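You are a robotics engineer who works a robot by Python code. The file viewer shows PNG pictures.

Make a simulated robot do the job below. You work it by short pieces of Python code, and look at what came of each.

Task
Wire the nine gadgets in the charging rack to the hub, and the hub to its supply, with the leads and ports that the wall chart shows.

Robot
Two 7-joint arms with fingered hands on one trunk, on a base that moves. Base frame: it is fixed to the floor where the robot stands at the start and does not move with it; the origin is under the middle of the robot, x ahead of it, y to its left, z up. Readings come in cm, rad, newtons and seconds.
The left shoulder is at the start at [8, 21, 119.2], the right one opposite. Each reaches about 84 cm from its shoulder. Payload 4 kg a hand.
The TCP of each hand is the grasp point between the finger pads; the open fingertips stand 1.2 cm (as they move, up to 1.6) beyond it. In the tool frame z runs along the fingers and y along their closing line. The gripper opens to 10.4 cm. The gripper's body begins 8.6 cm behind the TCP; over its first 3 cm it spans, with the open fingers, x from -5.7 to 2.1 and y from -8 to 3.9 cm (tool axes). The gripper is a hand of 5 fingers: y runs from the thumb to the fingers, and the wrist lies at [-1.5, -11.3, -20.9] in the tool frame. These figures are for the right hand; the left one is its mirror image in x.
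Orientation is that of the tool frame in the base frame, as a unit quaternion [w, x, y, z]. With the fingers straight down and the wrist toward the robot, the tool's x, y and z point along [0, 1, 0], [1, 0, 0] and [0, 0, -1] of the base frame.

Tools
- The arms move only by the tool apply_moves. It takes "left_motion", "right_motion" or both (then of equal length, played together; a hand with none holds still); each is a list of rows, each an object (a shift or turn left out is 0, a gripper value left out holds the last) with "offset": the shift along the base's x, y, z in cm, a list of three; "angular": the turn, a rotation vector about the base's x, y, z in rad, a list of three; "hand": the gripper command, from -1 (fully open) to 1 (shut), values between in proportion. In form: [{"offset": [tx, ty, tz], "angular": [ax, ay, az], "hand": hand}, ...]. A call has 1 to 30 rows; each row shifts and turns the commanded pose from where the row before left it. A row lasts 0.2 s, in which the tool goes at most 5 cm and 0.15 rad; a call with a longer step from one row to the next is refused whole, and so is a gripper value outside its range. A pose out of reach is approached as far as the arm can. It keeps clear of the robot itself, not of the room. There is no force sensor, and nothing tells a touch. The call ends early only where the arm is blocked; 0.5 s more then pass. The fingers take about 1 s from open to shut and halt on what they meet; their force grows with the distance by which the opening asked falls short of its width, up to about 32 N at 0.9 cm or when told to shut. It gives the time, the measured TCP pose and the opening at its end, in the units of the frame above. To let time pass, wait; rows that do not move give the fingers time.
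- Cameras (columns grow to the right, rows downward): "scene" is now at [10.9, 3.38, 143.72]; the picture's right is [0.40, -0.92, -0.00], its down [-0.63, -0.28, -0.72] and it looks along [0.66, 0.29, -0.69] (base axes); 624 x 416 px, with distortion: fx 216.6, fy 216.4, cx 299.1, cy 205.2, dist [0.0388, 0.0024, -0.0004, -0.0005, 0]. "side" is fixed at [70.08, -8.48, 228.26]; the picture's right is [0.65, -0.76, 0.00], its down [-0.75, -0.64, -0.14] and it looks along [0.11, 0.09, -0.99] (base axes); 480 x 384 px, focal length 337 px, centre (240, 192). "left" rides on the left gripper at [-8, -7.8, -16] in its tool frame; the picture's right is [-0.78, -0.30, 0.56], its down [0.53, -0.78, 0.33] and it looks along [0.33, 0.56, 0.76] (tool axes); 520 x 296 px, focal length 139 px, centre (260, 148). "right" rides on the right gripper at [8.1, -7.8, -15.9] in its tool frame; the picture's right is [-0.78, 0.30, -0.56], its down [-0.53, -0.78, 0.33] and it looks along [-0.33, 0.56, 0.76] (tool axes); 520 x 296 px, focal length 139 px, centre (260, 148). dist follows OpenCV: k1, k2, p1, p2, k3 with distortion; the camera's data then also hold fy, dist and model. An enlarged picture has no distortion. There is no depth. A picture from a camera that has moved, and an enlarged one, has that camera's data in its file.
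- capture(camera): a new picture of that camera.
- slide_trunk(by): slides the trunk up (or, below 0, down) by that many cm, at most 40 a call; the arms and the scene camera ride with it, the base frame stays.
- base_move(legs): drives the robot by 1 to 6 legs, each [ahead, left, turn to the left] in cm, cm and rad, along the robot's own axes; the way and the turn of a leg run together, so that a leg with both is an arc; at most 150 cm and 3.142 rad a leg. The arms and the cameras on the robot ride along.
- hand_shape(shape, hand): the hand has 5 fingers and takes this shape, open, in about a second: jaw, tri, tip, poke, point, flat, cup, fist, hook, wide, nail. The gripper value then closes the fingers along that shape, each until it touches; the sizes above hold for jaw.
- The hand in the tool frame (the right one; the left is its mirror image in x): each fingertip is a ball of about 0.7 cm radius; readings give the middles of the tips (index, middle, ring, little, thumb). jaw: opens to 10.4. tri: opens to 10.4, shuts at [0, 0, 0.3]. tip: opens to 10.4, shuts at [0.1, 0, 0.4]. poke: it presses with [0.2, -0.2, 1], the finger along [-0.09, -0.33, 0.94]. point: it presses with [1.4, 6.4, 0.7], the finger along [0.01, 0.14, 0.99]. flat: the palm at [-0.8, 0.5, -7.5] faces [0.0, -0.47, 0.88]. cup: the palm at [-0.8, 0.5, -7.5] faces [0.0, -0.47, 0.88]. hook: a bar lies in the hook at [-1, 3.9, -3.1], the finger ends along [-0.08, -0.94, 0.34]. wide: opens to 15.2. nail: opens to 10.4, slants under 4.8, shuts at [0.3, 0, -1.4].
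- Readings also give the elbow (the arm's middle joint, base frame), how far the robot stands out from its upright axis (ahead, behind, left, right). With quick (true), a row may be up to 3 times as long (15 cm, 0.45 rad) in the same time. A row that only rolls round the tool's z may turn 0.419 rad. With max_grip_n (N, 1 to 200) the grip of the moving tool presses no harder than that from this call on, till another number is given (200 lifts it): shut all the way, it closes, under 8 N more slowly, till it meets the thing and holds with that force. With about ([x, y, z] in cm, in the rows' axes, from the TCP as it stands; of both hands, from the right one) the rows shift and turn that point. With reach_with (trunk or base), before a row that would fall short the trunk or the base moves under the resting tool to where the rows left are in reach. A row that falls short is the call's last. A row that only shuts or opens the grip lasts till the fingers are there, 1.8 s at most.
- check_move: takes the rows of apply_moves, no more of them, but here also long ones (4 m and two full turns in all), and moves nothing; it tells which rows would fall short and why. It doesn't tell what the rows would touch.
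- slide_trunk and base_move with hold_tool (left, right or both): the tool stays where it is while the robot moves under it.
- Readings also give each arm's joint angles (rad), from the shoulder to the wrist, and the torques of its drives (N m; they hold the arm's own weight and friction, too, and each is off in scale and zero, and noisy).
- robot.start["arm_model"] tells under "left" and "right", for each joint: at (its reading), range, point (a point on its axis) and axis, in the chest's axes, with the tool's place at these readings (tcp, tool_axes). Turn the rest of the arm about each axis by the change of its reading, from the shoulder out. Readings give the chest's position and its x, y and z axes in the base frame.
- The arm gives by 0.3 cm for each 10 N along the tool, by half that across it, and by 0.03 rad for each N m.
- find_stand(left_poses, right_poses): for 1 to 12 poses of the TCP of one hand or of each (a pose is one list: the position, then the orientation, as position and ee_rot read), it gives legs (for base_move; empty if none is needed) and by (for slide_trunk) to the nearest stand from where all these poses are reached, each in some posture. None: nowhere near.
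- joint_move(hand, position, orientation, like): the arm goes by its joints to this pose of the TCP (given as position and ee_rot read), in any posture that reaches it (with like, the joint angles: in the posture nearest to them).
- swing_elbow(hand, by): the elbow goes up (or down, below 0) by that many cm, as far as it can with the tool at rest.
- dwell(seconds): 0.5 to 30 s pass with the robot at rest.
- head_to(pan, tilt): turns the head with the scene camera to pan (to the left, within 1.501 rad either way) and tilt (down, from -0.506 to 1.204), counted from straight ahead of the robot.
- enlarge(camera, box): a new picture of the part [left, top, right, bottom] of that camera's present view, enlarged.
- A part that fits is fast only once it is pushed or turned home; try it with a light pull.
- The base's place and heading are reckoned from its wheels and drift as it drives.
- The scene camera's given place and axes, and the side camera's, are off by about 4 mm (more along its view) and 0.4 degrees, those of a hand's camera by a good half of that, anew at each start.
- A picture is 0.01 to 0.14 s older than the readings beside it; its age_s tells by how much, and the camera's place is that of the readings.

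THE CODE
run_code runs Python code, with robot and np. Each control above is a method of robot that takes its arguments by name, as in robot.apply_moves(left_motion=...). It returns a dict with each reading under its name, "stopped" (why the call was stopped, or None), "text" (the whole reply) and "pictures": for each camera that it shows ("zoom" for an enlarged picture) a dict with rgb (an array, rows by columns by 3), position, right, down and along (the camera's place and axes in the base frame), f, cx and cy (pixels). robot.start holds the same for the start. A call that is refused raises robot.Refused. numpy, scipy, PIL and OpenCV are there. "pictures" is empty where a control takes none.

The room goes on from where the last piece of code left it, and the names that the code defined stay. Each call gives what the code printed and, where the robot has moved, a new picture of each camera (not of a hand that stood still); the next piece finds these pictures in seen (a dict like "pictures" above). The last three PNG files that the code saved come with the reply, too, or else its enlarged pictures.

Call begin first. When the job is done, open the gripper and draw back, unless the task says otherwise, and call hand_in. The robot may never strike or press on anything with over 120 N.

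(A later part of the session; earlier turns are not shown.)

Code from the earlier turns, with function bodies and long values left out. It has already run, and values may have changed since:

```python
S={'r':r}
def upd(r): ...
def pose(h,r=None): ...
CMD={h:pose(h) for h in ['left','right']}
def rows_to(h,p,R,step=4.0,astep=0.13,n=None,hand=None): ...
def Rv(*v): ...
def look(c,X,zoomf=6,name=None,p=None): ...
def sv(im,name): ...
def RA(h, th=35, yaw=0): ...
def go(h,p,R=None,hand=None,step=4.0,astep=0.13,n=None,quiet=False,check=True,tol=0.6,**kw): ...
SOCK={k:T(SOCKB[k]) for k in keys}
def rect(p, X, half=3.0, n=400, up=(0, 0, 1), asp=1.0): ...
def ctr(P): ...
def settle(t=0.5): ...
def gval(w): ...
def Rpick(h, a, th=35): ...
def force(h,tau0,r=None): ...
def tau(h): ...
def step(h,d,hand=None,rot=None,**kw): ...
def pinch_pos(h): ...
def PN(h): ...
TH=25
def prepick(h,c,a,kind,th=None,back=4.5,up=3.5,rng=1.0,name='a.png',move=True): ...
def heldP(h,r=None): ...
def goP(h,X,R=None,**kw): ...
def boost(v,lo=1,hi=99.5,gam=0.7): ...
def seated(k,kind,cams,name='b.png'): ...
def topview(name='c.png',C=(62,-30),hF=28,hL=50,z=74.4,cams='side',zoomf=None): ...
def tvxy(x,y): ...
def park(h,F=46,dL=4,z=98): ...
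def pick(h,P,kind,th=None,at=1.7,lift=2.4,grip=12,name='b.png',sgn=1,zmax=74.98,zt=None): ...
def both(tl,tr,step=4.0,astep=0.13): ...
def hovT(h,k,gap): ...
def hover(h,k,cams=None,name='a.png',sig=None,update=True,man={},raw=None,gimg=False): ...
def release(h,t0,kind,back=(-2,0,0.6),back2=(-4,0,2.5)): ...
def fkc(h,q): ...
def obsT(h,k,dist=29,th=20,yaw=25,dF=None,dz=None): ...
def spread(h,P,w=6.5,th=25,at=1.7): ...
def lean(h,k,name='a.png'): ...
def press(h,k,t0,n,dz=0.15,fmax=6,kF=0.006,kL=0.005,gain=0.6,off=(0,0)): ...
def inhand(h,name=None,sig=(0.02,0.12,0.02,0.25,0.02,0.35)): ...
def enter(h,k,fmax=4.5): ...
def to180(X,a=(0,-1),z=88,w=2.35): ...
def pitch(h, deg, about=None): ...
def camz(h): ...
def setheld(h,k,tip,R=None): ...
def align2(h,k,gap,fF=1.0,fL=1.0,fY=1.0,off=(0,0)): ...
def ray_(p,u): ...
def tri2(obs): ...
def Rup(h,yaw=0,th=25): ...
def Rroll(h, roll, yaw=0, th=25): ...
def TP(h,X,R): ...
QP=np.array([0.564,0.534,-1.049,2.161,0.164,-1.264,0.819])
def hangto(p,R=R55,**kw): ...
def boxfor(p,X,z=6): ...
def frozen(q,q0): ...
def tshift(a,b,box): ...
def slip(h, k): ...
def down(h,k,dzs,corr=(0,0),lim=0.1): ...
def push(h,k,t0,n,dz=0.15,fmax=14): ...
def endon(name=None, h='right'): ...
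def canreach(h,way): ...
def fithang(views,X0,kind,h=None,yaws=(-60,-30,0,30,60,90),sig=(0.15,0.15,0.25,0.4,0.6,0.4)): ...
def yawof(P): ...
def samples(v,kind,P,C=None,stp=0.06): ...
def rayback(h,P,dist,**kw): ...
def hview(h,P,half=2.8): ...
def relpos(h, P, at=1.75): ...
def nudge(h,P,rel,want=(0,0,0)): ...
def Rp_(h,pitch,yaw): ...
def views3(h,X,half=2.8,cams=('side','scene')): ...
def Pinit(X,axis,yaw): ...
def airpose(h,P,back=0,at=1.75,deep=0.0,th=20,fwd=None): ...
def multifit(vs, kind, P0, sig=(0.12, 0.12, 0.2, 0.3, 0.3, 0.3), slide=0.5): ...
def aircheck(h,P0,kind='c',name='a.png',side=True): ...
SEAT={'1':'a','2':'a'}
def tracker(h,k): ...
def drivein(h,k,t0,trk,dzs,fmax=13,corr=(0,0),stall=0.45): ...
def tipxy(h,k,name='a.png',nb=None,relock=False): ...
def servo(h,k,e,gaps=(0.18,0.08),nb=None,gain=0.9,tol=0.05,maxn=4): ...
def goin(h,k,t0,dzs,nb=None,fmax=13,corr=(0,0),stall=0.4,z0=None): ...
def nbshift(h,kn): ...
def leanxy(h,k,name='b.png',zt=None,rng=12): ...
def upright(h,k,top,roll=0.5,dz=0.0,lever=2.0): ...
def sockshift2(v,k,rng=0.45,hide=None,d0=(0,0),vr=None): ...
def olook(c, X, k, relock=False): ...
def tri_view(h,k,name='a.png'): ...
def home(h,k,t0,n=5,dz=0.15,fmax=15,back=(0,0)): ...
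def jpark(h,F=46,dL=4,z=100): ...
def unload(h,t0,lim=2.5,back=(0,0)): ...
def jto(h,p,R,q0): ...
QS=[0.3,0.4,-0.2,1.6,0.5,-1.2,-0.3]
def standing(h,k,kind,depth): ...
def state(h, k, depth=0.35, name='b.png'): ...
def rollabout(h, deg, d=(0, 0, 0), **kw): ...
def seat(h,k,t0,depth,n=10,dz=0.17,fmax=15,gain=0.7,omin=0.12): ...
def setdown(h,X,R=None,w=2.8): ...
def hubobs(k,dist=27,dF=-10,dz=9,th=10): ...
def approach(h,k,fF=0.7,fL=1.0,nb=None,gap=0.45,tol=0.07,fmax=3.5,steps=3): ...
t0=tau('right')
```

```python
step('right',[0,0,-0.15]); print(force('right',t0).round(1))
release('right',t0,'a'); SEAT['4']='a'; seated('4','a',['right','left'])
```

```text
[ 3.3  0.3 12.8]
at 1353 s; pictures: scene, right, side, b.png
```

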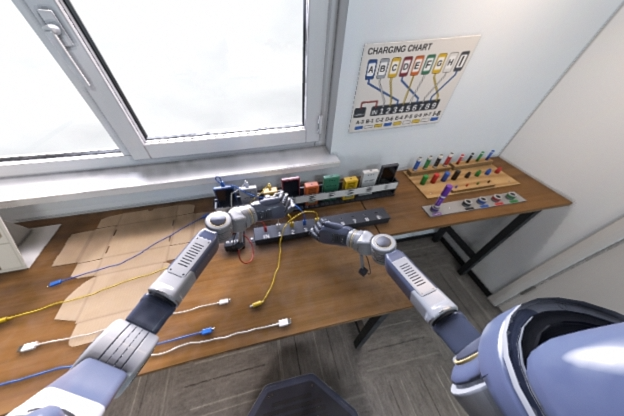

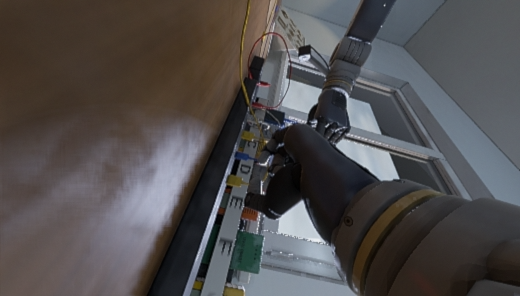

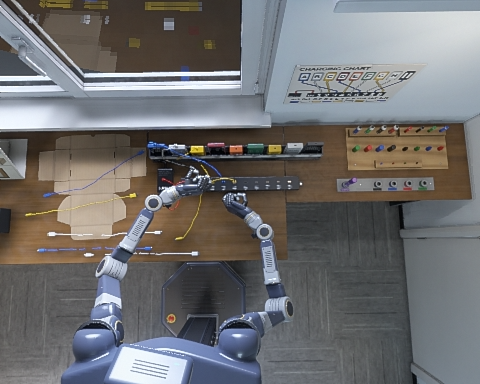

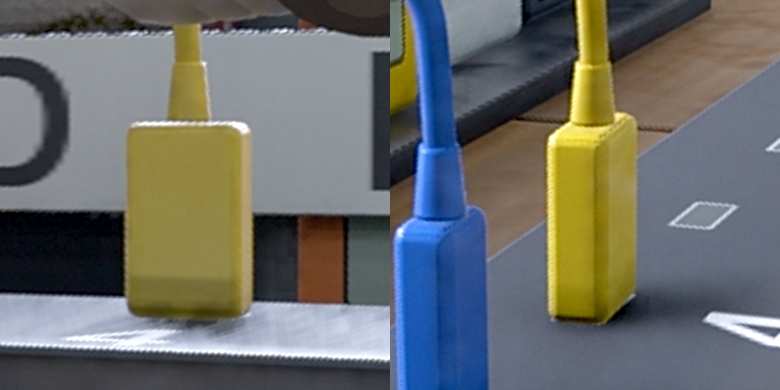

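```python
step('left',[-6,3,8],n=3)
step('right',[-5,-2,8],n=3)
park('left',F=42,dL=12,z=104); park('right',F=42,dL=6,z=102)
topview('c.png',C=(62,-30),hF=30,hL=50)
print(S['r']['right_joint angles'],S['r']['left_joint angles'])
```

```text
[1.639, 0.791, -1.25, 2.327, 0.92, -1.29, 0.143] [1.604, 0.7, -0.867, 2.187, 1.108, -1.489, -0.154]
at 1363 s; pictures: scene, right, left, side, c.png
```

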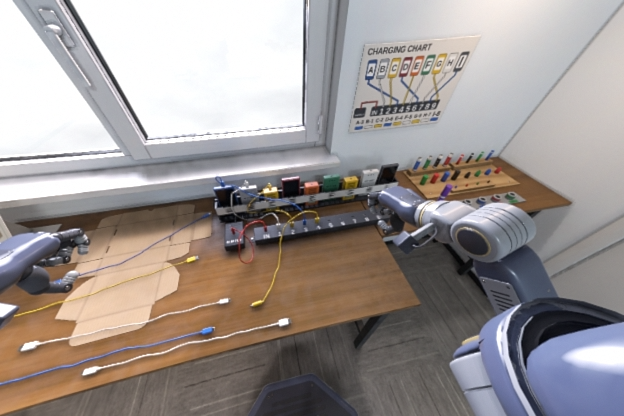

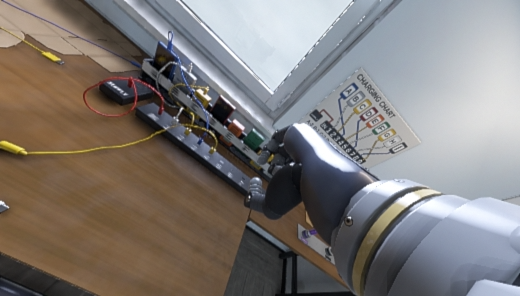

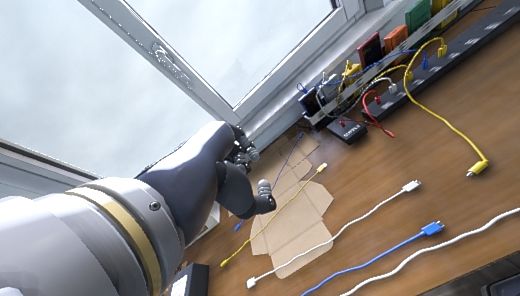

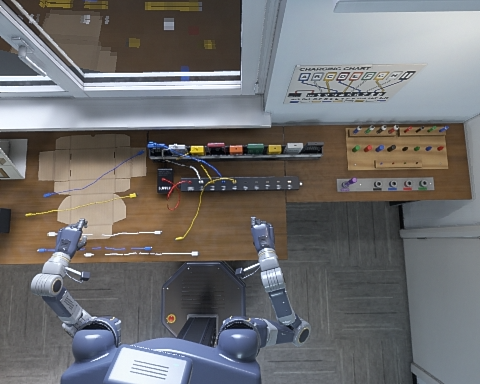

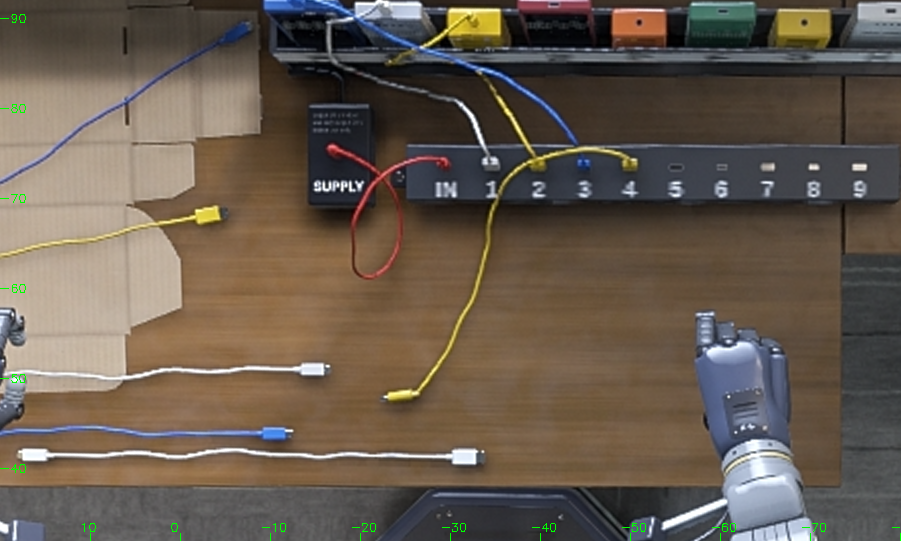

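```python
c=tvxy(400,396); a=tvxy(385,398.5)-tvxy(415,394); a/=np.linalg.norm(a); print(c,a)
R=Rpick('right',a,TH)
print(canreach('right',[([c[0],c[1]-6,90],R),([c[0],c[1],74.8],R)]))
goP('right',[c[0],c[1]-6,90],R,quiet=True)
P=prepick('right',c,a,'o',rng=1.2)
```

```text
[ 48.    -24.444] [-0.148  0.989]
(True, 'every row is in reach\nright fingertips at the last pose, as now bent (base frame): [[53.4, 14.6, 74.7], [54.0, 11.3, 77.4], [55.2, 10.0, 77.3], [56.2, 9.1, 77.4')
right p [ 48.716 -28.34   77.07 ] err [ 0.109  0.145 -0.123] rot err deg [-0.088  0.017  0.38 ] open 2.16 q [ 1.265  0.349 -2.046  1.812  0.178 -0.89   0.852]
plug mid [ 47.949 -24.407  74.6  ] dir deg 98.8 [(140, 0.011, 0.96)]
at 1367 s; pictures: scene, right, side, a.png
```

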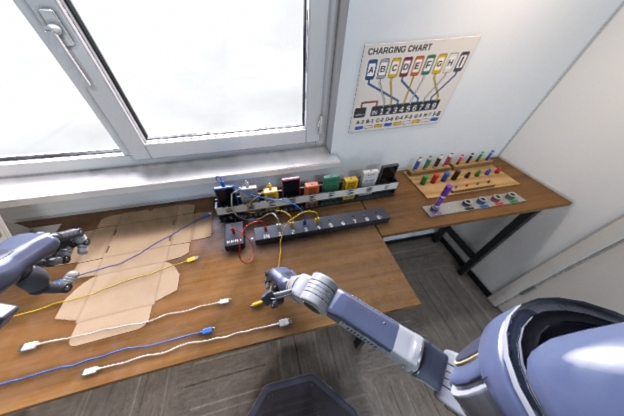

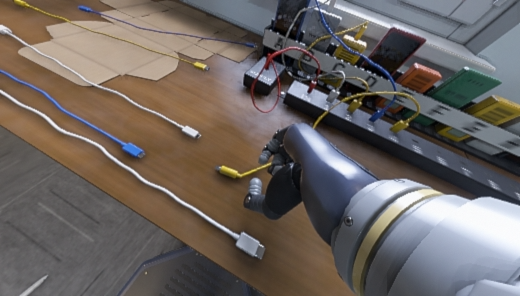

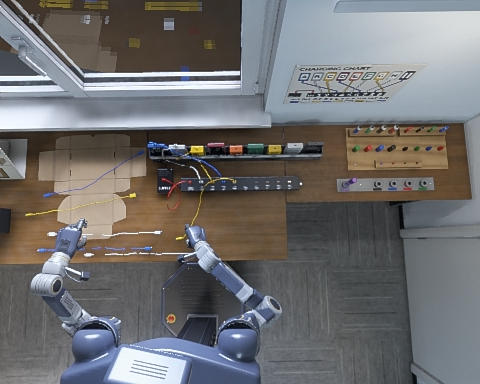

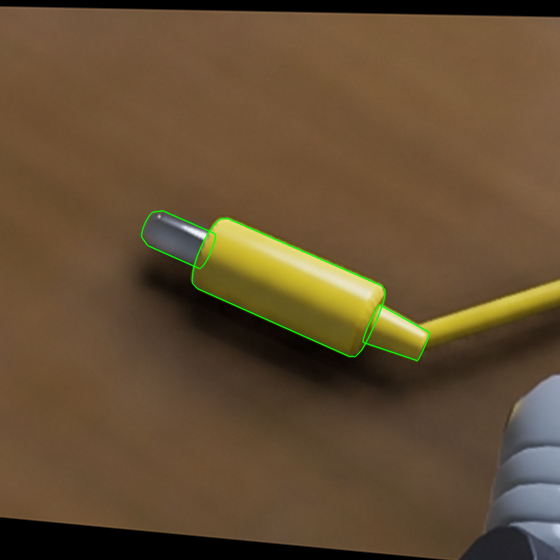

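```python
ok=pick('right',P,'o',at=1.8,grip=7); print(ok)
```

```text
touch at [ 48.183 -24.712  74.71 ] aim [ 48.026 -24.901  74.85 ] [-0.8 -1.4  3.7]
opening 0.49 0.49 [0.41, 0.76, -1.32] [0.15, -1.34, -1.48]
True
at 1375 s; pictures: scene, right, side, b.png
```

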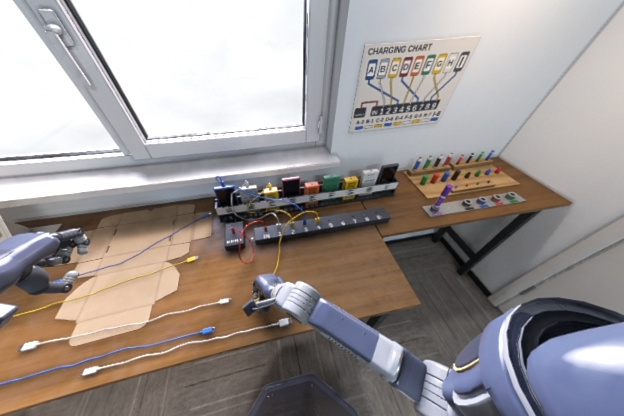

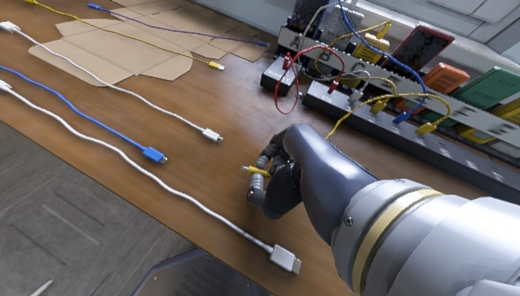

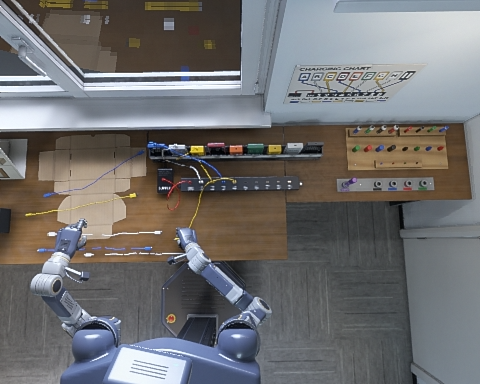

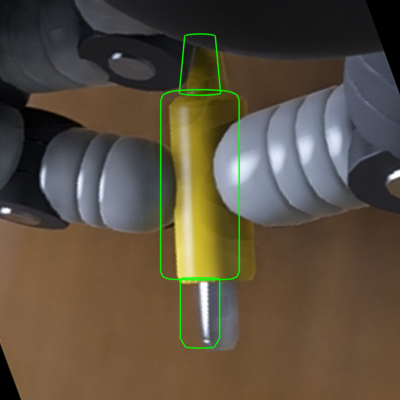

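```python
goP('right',[52,-30,90],quiet=True)
R=RA('right',25,0)
print(canreach('right',[([62,-42,102],R),([84,-51,99],R),([86.45,-51,88],R)]))
goP('right',[62,-42,102],R,quiet=True); settle()
print(S['r']['right_opening'],S['r']['right_joint angles'])
inhand('right','b.png')
```

```text
(False, 'right hand would fall short: row 5, 6, 7, 8, 9, 10, 11 (row 5: joint 1 at its end (1 is at the shoulder); short by 2.5 cm and 0.209 rad; another posture of the ')
NOT MOVED: right hand would fall short: row 12, 13, 14, 15, 16 (row 12: joint 1 at its end (1 is at the shoulder); short by 0.9 cm and 0.07 rad; another posture of the arm reaches the last pose; with reach_with the robot looks for a place from which the rows are in reach)
right fingertips at the last pose, as now bent (base frame): [[74.0, 10.4, 101.7], [72.5, 7.5, 104.6], [72.7, 7.3, 106.4], [72.7, 7.3, 107.7], [75.4, 8.9, 102.0]]
Traceback (most recent call last):
  File "code249", line 4, in <module>
    goP('right',[62,-42,102],R,quiet=True); settle()
    ~~~^^^^^^^^^^^^^^^^^^^^^^^^^^^^^^^^^^^
  File "code55", line 4, in goP
    return go(h,np.array(X,float)-R@PN(h),R,**kw)
  File "code14", line 9, in go
    print('NOT MOVED:',t); raise RuntimeError('reach')
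                           ^^^^^^^^^^^^^^^^^^^^^^^^^^^
RuntimeError: reach
at 1376 s; pictures: scene, right, side
```

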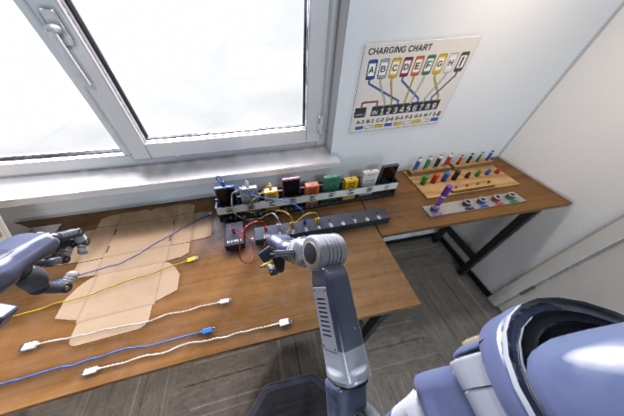

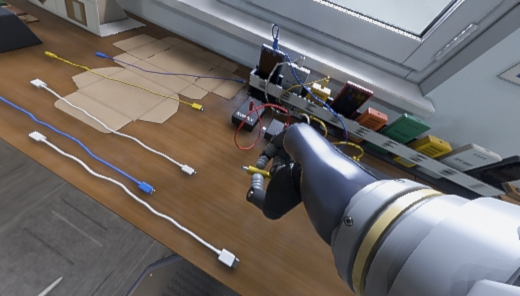

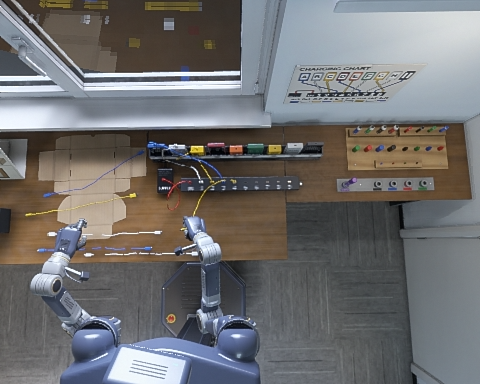

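```python
print(S['r']['right_joint angles'],S['r']['right_elbow'] if 'right_elbow' in S['r'] else [k for k in S['r'].keys()])
print([ (j['range']) for j in robot.start['arm_model']['right']['joints']] if 'joints' in robot.start['arm_model']['right'] else robot.start['arm_model']['right'])
print(QS,QP)
```

```text
[1.639, -0.393, -1.824, 1.99, 0.024, -1.431, 0.056] [40.01, -19.66, 91.12]
{'at': [-0.06789, 0.13998, -0.03246, 1.96786, -0.0569, -1.46398, 0.08884], 'range': [[-1.8675, 1.8675], [-1.15192, 2.16421], [-2.56563, 2.56563], [0.03491, 2.56563], [-2.86234, 2.86234], [-2.00713, 2.00713], [-3.00197, 3.00197]], 'point': [[7.76, -21.02, 7.02], [7.78, -21.01, 0.02], [9.05, -20.93, -8.89], [10.04, -20.93, -29.96], [17.21, -20.17, -23.32], [34.63, -18.38, -12.85], [38.86, -18.38, -18.42]], 'axis': [[0.0019, 0.0001, -1.0], [0.0678, -0.9977, 0.0], [0.1411, 0.0096, -0.9899], [0.0999, -0.995, 0.0046], [0.8537, 0.0881, 0.5133], [0.0707, -0.9961, 0.0534], [0.6041, 0.0002, -0.7969]], 'slides': [False, False, False, False, False, False, False], 'tcp': [46.03, -16.87, -33.74], 'tool_axes': [[-0.0001, 1.0, 0.0001], [1.0, 0.0001, 0.0028], [0.0028, 0.0001, -1.0]]}
[0.3, 0.4, -0.2, 1.6, 0.5, -1.2, -0.3] [ 0.564  0.534 -1.049  2.161  0.164 -1.264  0.819]
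at 1376 s; pictures: none, as the robot has not moved
```

```python
r=upd(robot.swing_elbow(hand='right',by=10)); print(S['r']['right_joint angles'],S['r']['right_elbow'],S['r']['right_opening'])
R=RA('right',25,0)
print(canreach('right',[([62,-42,102],R),([84,-51,99],R),([86.45,-51,88],R)]))
print(canreach('right',[([66,-44,98],Rroll('right',45,0)),([72,-48,102],R),([84,-51,99],R),([86.45,-51,88],R)]))
```

```text
[1.59, -0.918, -1.429, 1.991, -0.234, -1.375, -0.476] [31.27, -10.6, 101.58] 0.49
(False, 'right hand would fall short: row 5, 6, 7, 8, 9, 10, 11 (row 5: joint 1 at its end (1 is at the shoulder); short by 2.8 cm and 0.262 rad; another posture of the ')
(True, 'every row is in reach\nright fingertips at the last pose, as now bent (base frame): [[98.0, 20.6, 87.8], [96.6, 17.6, 90.6], [96.8, 17.5, 92.4], [96.8, 17.4, 93.')
at 1378 s; pictures: scene, side
```

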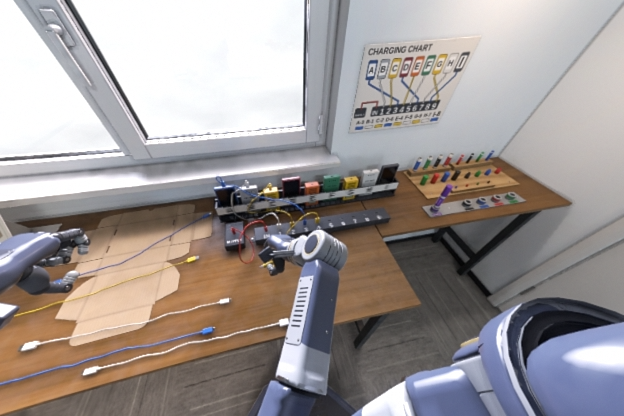

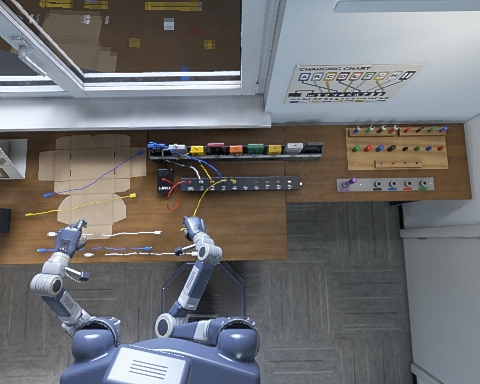

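```python
r=upd(robot.swing_elbow(hand='right',by=-12)); print(S['r']['right_joint angles'],S['r']['right_elbow'],S['r']['right_opening'])
way=[([66,-44,98],Rroll('right',45,0)),([72,-48,102],R),([84,-51,99],R),([86.45,-51,88],R)]
ok=canreach('right',way); print(ok)
if ok[0]:
    goP('right',*way[0],quiet=True); print(S['r']['right_joint angles'],S['r']['right_elbow'])
    goP('right',*way[1],quiet=True); settle(); print(S['r']['right_joint angles'],S['r']['right_elbow'],S['r']['right_opening'])
```

```text
[1.707, -0.323, -1.939, 1.991, 0.059, -1.433, 0.134] [41.95, -21.05, 90.35] 0.38
(True, 'every row is in reach\nright fingertips at the last pose, as now bent (base frame): [[98.1, 20.7, 87.8], [96.7, 17.7, 90.6], [96.8, 17.5, 92.4], [96.8, 17.4, 93.')
[1.112, 1.159, -2.033, 1.581, 0.96, 0.611, -0.569] [73.87, -39.22, 107.89]
[0.918, 1.724, -2.012, 1.593, 0.93, 0.133, -0.538] [77.25, -34.25, 125.03] 0.37
at 1385 s; pictures: scene, right, side
```

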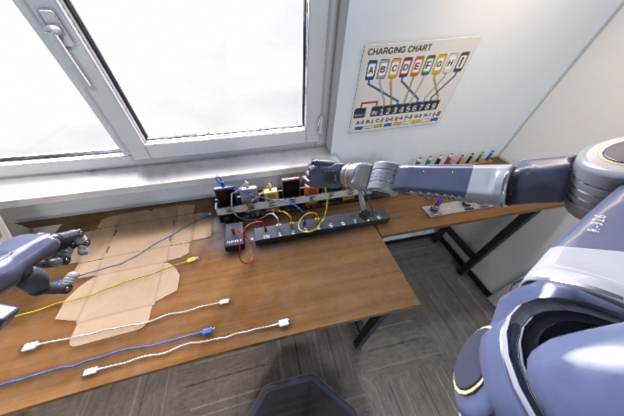

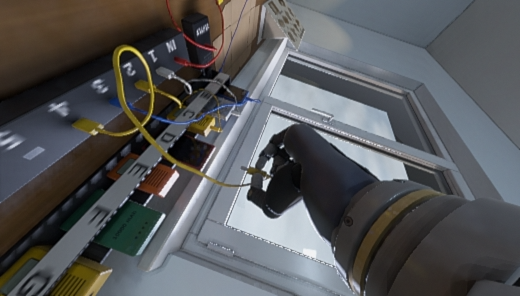

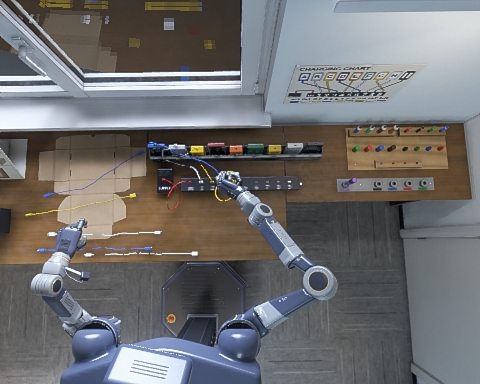

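```python
inhand('right','b.png',sig=(0.1,0.2,0.05,0.35,0.1,0.4))
P=heldP('right'); print(P[1][:,2],relpos('right',P))
X=ctr(P); sv(np.hstack([boost(rect(look(c,X,6),X,3.5,420))['rgb'] for c in ('right','scene','side')]),'a.png')
```

```text
inhand [(118, 0.98)] [-0.122 -0.145 -0.078]
[ 0.014 -0.024 -1.   ] [-0.292  0.132  0.24 ]
at 1385 s; pictures: b.png, a.png
```

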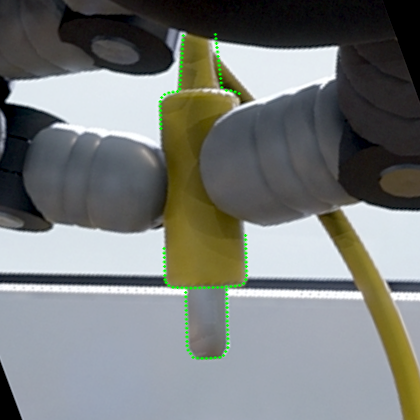

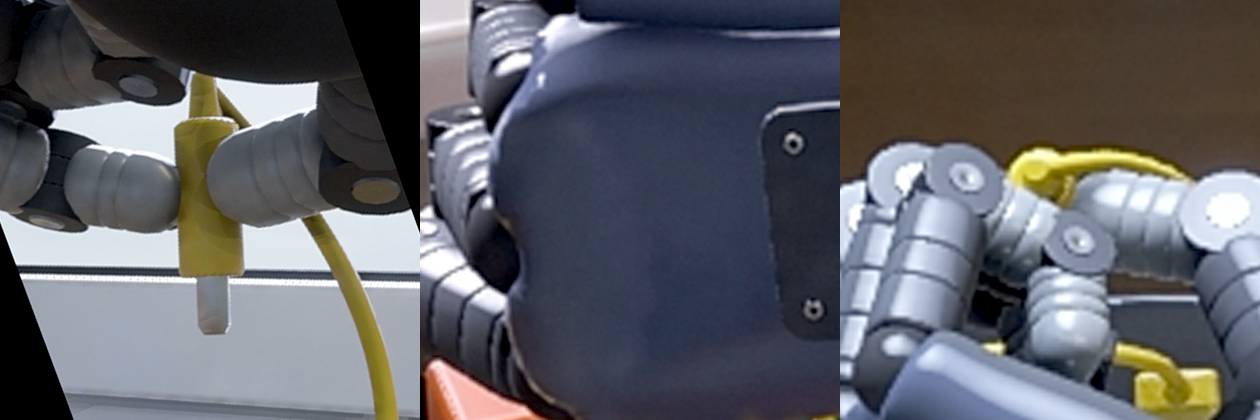

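```python
r=upd(robot.swing_elbow(hand='right',by=-15)); print(S['r']['right_joint angles'],S['r']['right_elbow'],S['r']['right_opening'])
goP('right',[84.5,-51,96],quiet=True); settle(); print(S['r']['right_joint angles'],S['r']['right_opening'])
tl=obsT('left','E',dist=27,th=15,dF=-10,dz=9)
print(tl[0], tl[0]+tl[1]@PN('left'))
print(robot.check_move(left_motion=rows_to('left',*tl,step=10,astep=0.4))['text'][:200])
```

```text
[1.007, 1.426, -1.709, 1.592, -1.304, 0.234, 1.405] [76.4, -37.23, 115.14] 0.37
[0.625, 1.154, -1.276, 0.852, -1.038, 0.579, 0.695] 0.3
[ 89.032 -38.48   98.242] [ 87.711 -37.864  98.405]
left hand would fall short: row 6 (row 6: joint 7 at its end (1 is at the shoulder); short by 0.8 cm and 0.035 rad; the last pose is in reach with the trunk moved by -5.0 cm; with reach_with the robot
at 1390 s; pictures: scene, right, side
```

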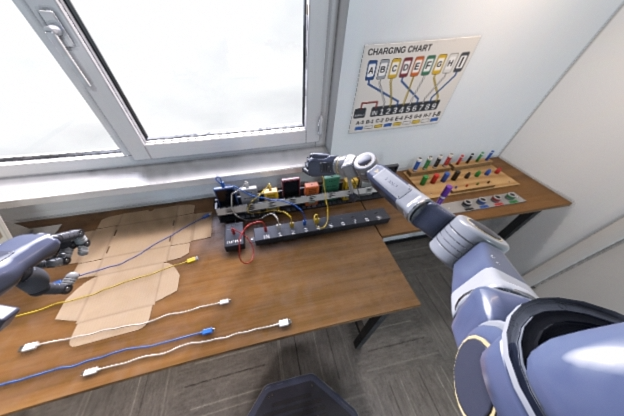

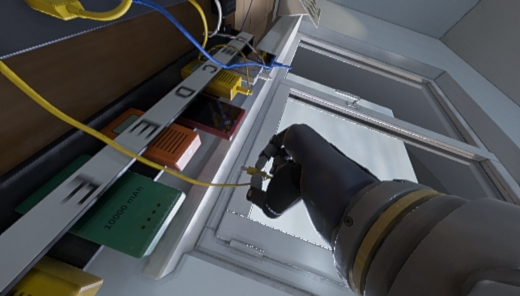

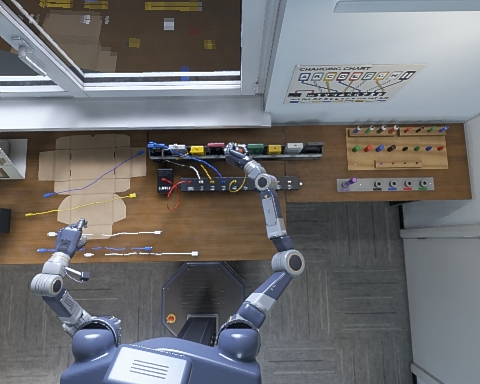

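```python
tl=obsT('left','E',dist=27,th=15,dF=-13,dz=8)
print(tl[0]+tl[1]@PN('left'))
ok=jto('left',tl[0]+[-14,6,7],tl[1],QS); print(ok,S['r']['left_joint angles'],S['r']['right_opening'])
inhand('right','b.png',sig=(0.1,0.2,0.05,0.35,0.1,0.4))
both(tl,hovT('right','E',1.3)); settle()
P=hover('right','E',raw='c.png')
```

```text
[ 84.711 -37.864  97.405]
left p [ 71.996 -32.447 104.16 ] err [-0.036  0.033 -0.082] rot err deg [-0.046  0.205  0.086] open 2.92 q [ 0.616  1.044 -1.257  1.487  1.709 -0.564 -2.114]
True [0.616, 1.044, -1.257, 1.487, 1.709, -0.564, -2.114] 0.3
inhand [(118, 0.97)] [ 0.067 -0.08  -0.108]
left p [ 86.256 -38.442  97.22 ] err [ 0.224  0.039 -0.022] rot err deg [-0.054 -0.093  0.058] open 2.92 q [-0.005  1.141 -0.796  0.463  2.077 -0.752 -2.896]
right p [ 87.329 -50.808  89.08 ] err [ 0.025  0.042 -0.183] rot err deg [-0.041 -0.143 -0.08 ] open 0.3 q [ 0.501  1.063 -1.147  0.627 -0.955  0.628  0.426]
  right ref score 0.87 shift cm [-0.125 -0.059]
  left ref score 0.93 shift cm [0.103 0.108]
  fit [(118, 0.99), (60, 1.0)] moved [ 0.119 -0.098 -0.075] opening 0.3
tip-sock [-0.093 -0.155  1.409]  lean of tip F -1.4 L -2.9 yaw 0.0
at 1396 s; pictures: scene, right, left, side, b.png, a.png, c.png
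```

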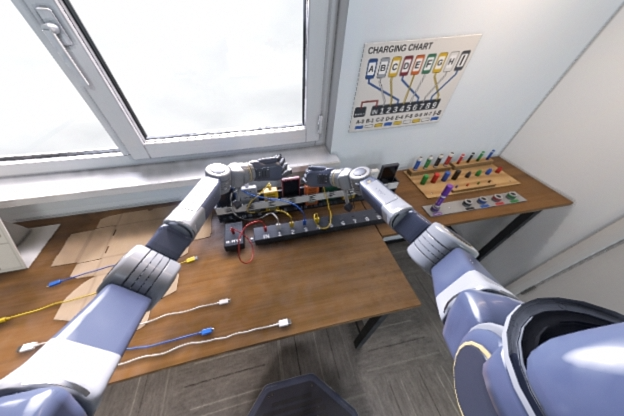

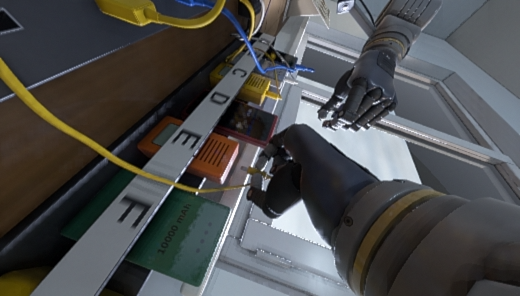

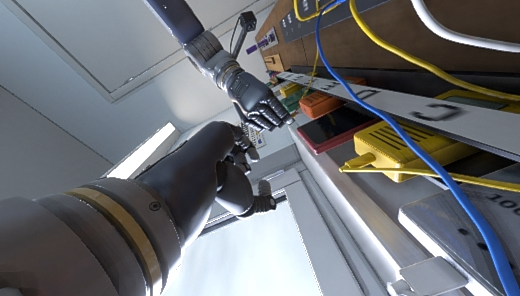

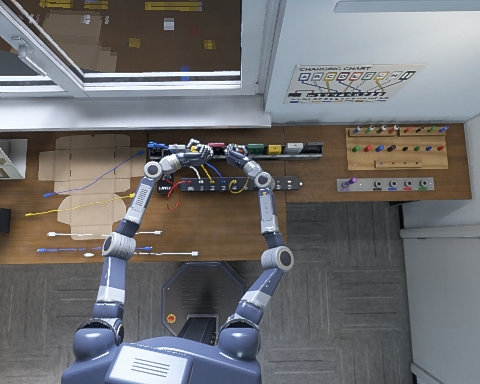

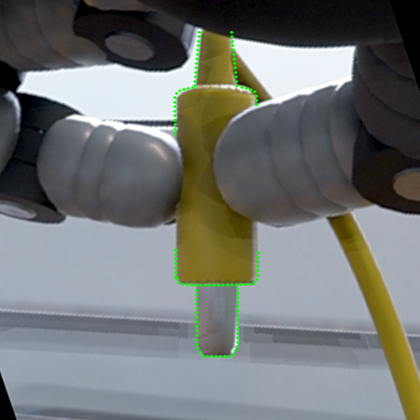

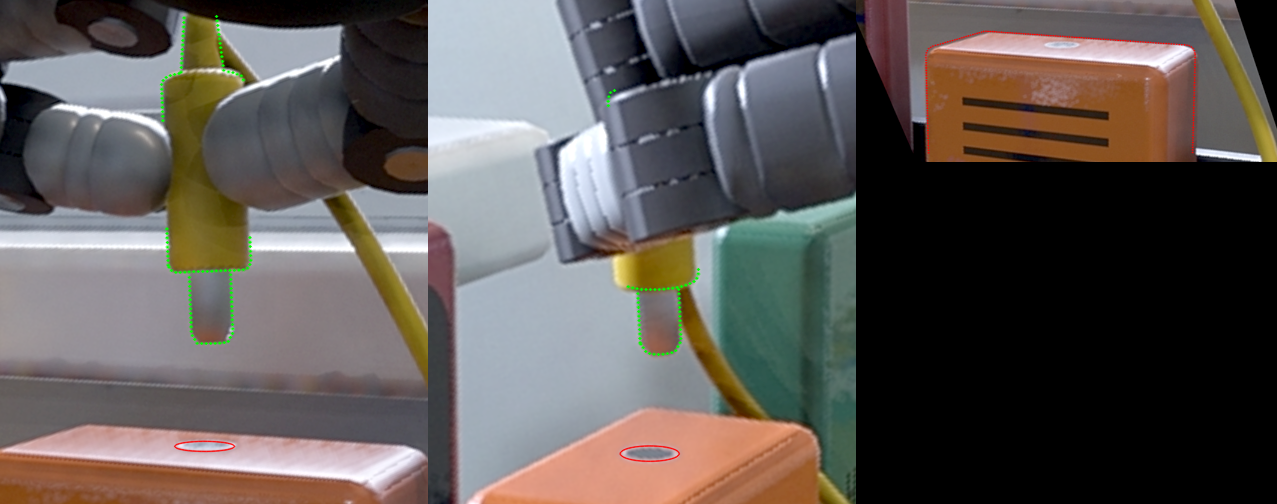

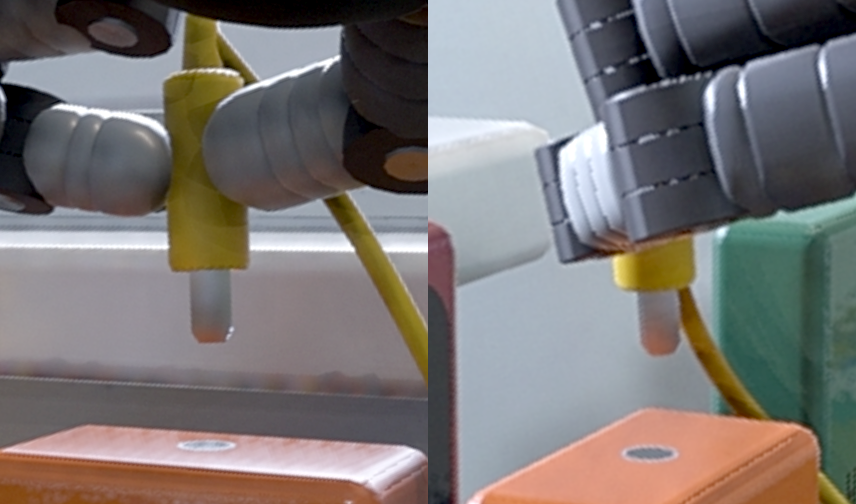

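```python
t0,e=approach('right','E',fF=0.7,fL=1.0)
```

```text
own lock 1.0 [0.168 0.043]
  observer lock 0.86 [0.11  0.117]
tip offset F -0.138 L 0.170 gap own 0.53 obs 0.49 match 1.0 1.0
  own lock 1.0 [-0.051  0.053]
tip offset F -0.066 L 0.124 gap own 0.25 obs 0.22 match 1.0 1.0
  own lock 1.0 [0.131 0.024]
tip offset F 0.043 L 0.008 gap own 0.25 obs 0.19 match 1.0 1.0
cmd -0.31 f [0.1 0.6 1.3] open 0.3   own lock 1.0 [-0.013  0.048]
tip offset F -0.004 L 0.006 gap own -0.05 obs -0.12 match 1.0 1.0
cmd -0.46 f [-0.  -0.   2.1] open 0.3   own lock 1.0 [-0.021  0.107]
tip offset F 0.028 L 0.010 gap own -0.07 obs -0.12 match 1.0 1.0
cmd -0.61 f [-0.1  0.3  2.5] open 0.32   own lock 0.84 [-0.056  0.253]
tip offset F 0.058 L -0.028 gap own -0.01 obs -0.22 match 1.0 1.0
cmd -0.76 f [0.7 0.5 4. ] open 0.36   own lock 0.83 [-0.189  0.296]
tip offset F 0.045 L -0.042 gap own -0.07 obs -0.27 match 1.0 1.0
at 1402 s; pictures: scene, right, side, a.png, b.png
```

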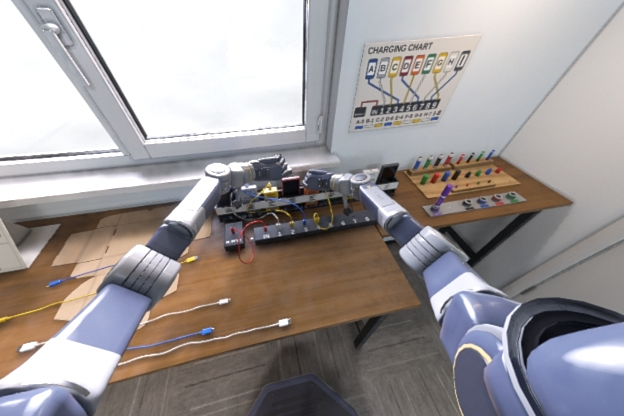

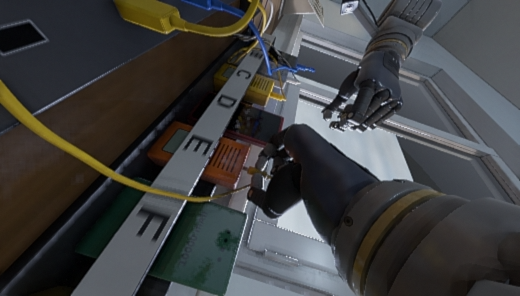

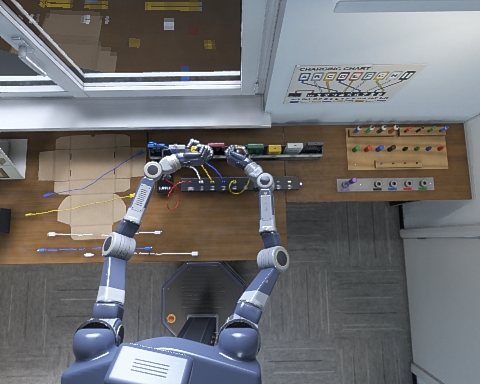

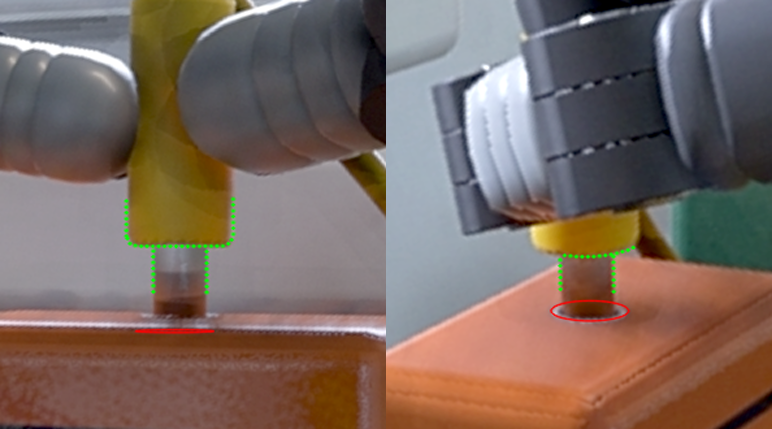

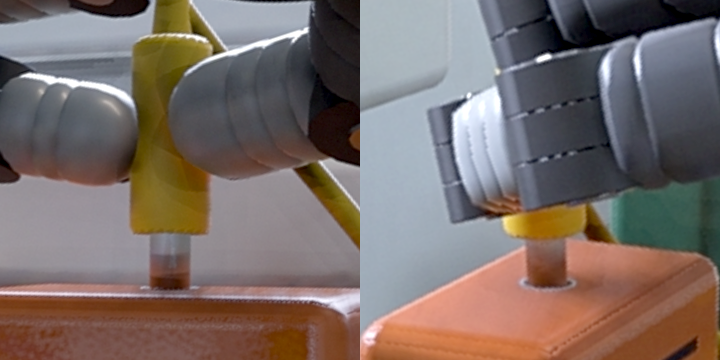

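```python
step('right',[0,0,-0.15]); print(force('right',t0).round(1), state('right','E',0.3,name=None))
print(unload('right',t0))
step('right',[0,0,0],hand=gval(1.7)); settle()
P,rel=standing('right','E','o',0.3)
tri_view('right','E')
print(S['r']['right_opening'], S['r']['right_fingertips'])
```

```text
[1.6 0.9 4.6] (array([6.797, 0.853]), np.float64(0.32666666666666666), [np.float64(2.0), np.float64(-6.5)])
[1.328 0.24  0.266]
own fit [(124, 0.98)] rel [-0.33  0.01  1.07] at [0.69 0.07 0.65]
1.77 [[0.34, 1.55, -1.4], [-0.8, -0.37, -4.69], [-2.48, -0.64, -5.49], [-3.7, -0.77, -6.19], [0.19, -1.79, -1.51]]
at 1405 s; pictures: scene, right, side, b.png, a.png
```

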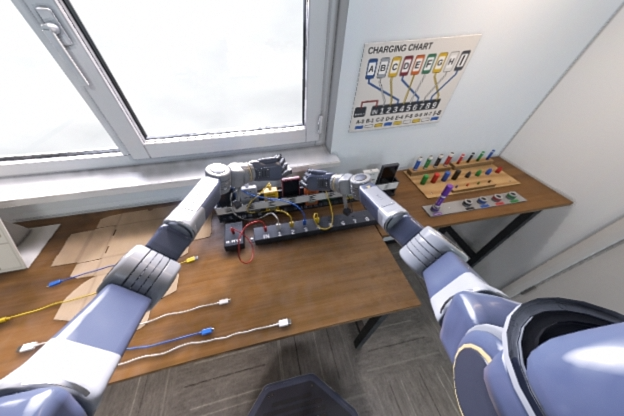

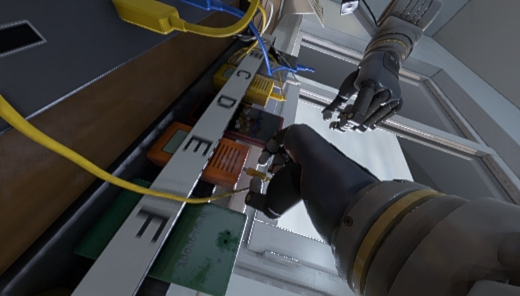

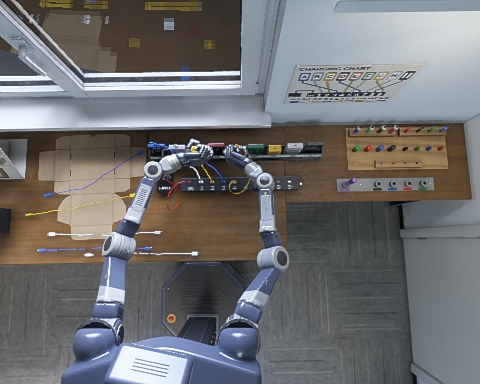

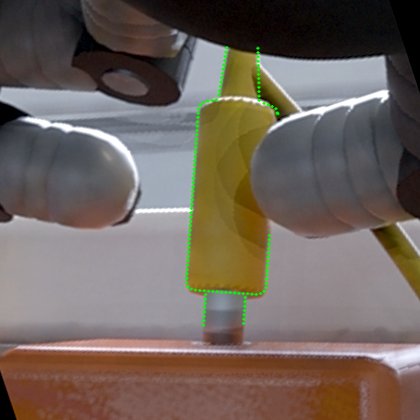

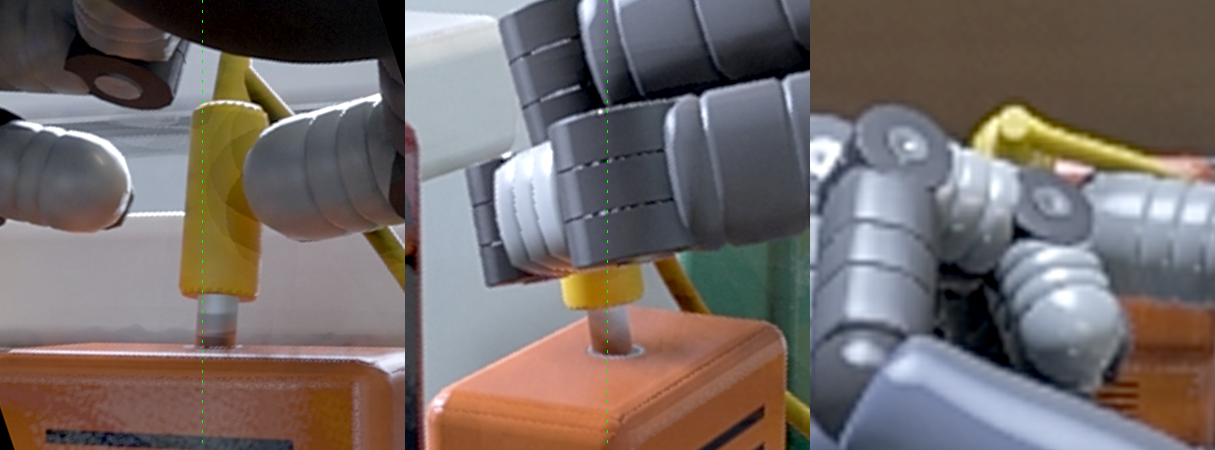

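```python
print(pinch_pos('right')-SOCK['E'])
rollabout('right',2,d=(0.65,0.0,0.25))
print(pinch_pos('right')-SOCK['E'])
P,rel=standing('right','E','o',0.3)
tri_view('right','E')
```

```text
[-0.343 -0.039  2.101]
[ 0.214 -0.028  2.353]
own fit [(127, 0.98)] rel [-0.05  0.17  0.51] at [0.68 0.3  0.66]
at 1406 s; pictures: scene, right, side, b.png, a.png
```

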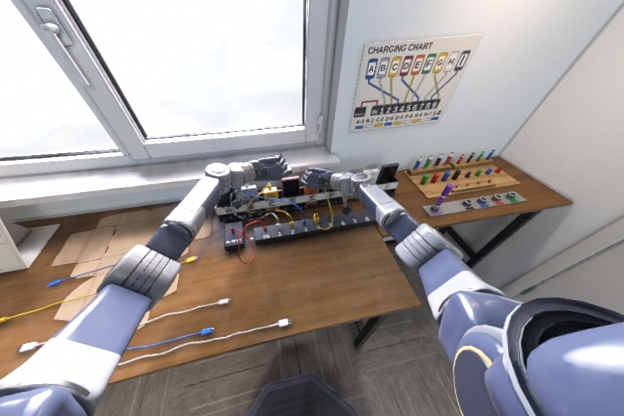

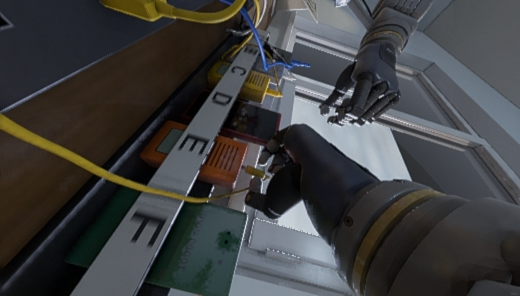

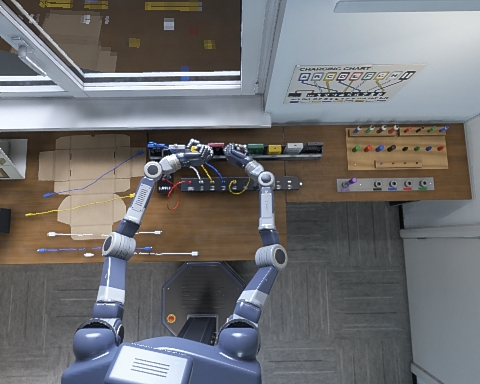

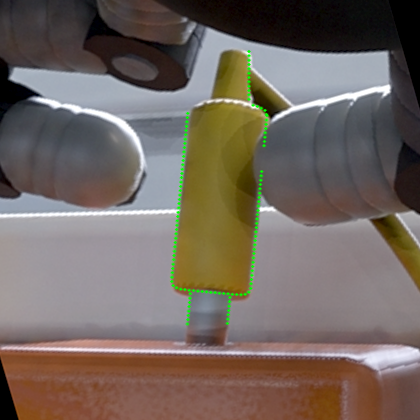

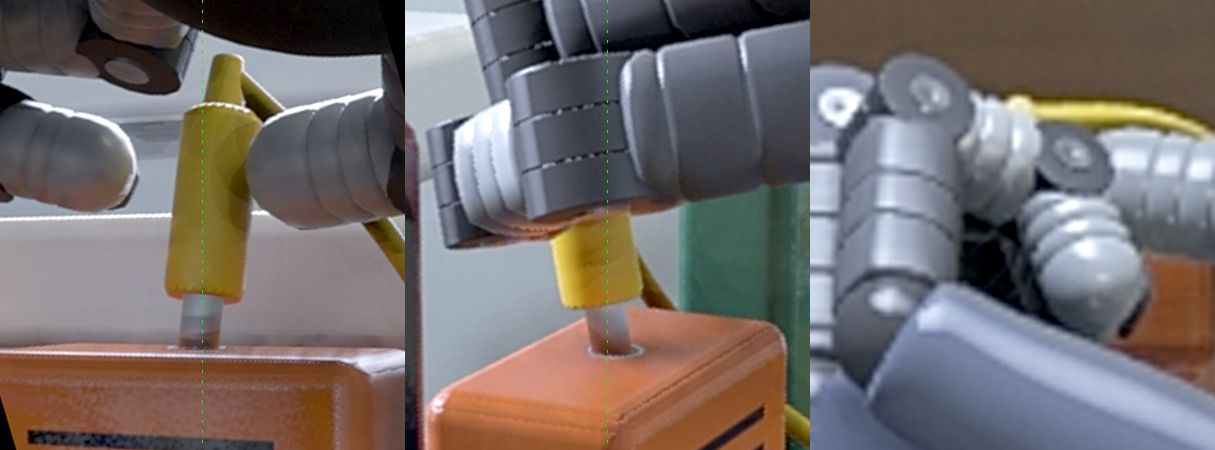

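```python
step('right',[0.3,-0.1,-0.05]); settle(); print(pinch_pos('right')-SOCK['E'])
step('right',[0,0,0],hand=1.0,max_grip_n=3); settle()
print(S['r']['right_opening'],pinch_pos('right')-SOCK['E']); 
print(state('right','E',0.3))
tri_view('right','E')
```

```text
[ 0.508 -0.112  2.274]
0.63 [ 0.55  -0.208  2.237]
(array([13.873, -1.196]), np.float64(0.15333333333333332), [np.float64(7.0), np.float64(-12.0)])
at 1409 s; pictures: scene, right, side, b.png, a.png
```

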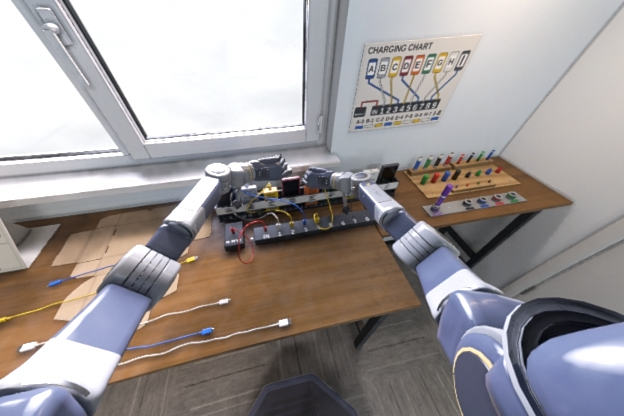

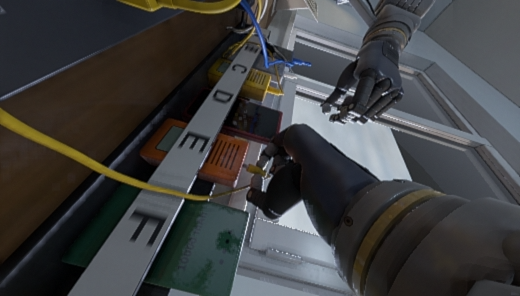

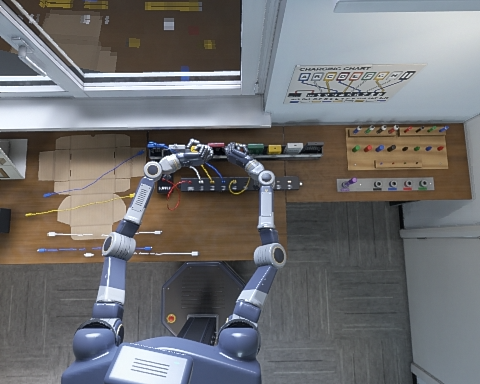

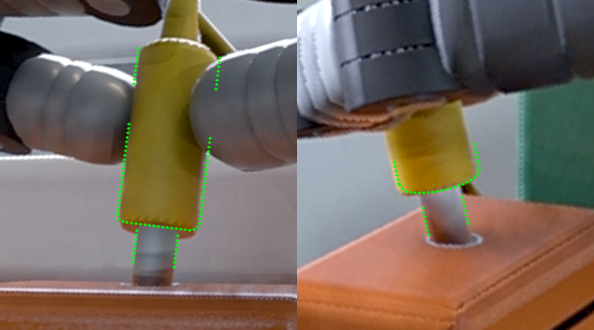

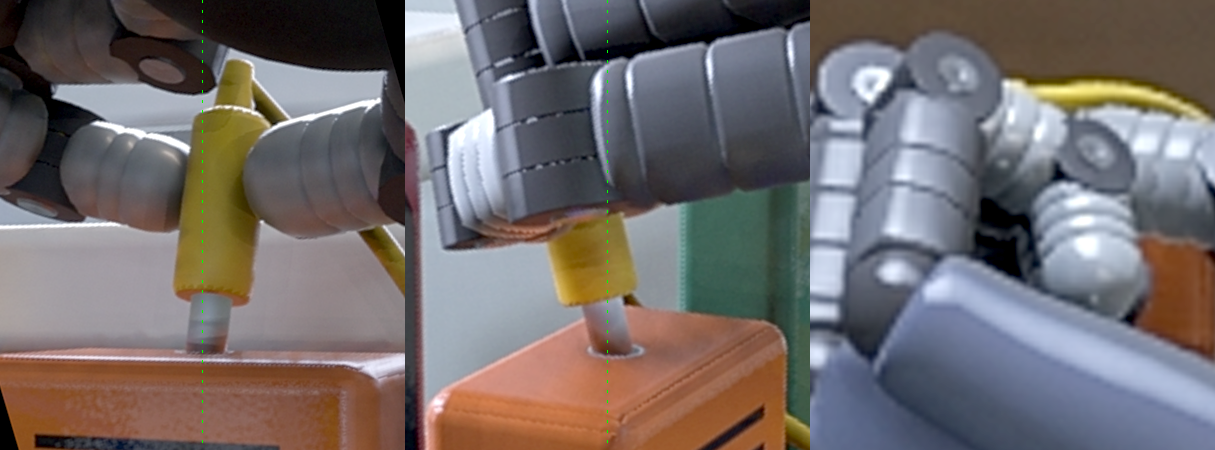

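```python
def upright(h,k,top,depth=0.25,frac=0.7,dz=0.0):
    # turn about the tip by frac of the lean, shift for the rest
    p,R=CMD[h]; off=CMD[h][0]-pose(h)[0]; X=SOCK[k]+[0,0,-depth]+off; t=np.array(top,float)
    dR=Rv(frac*t[1],-frac*t[0],0); hgt=pinch_pos(h)[2]-SOCK[k][2]+depth
    sh=-(1-frac)*np.radians(t)*hgt
    go(h,X+dR@(p-X)+[sh[0],sh[1],-dz],dR@R,quiet=True,check=False,tol=2.0,n=4); settle()
step('right',[0,0,0],hand=1.0,max_grip_n=7); settle(); t0=tau('right')
upright('right','E',[8,-1],frac=0.8,dz=0.12)
print(S['r']['right_opening'],force('right',t0).round(1),pinch_pos('right')-SOCK['E']); top,d,_=state('right','E',0.3); print(top,d)
tri_view('right','E')
```

```text
0.54 [ 1. -0.  1.] [ 0.192 -0.174  2.205]
[ 6.668 -2.354] 0.21999999999999997
at 1412 s; pictures: scene, right, side, b.png, a.png
```

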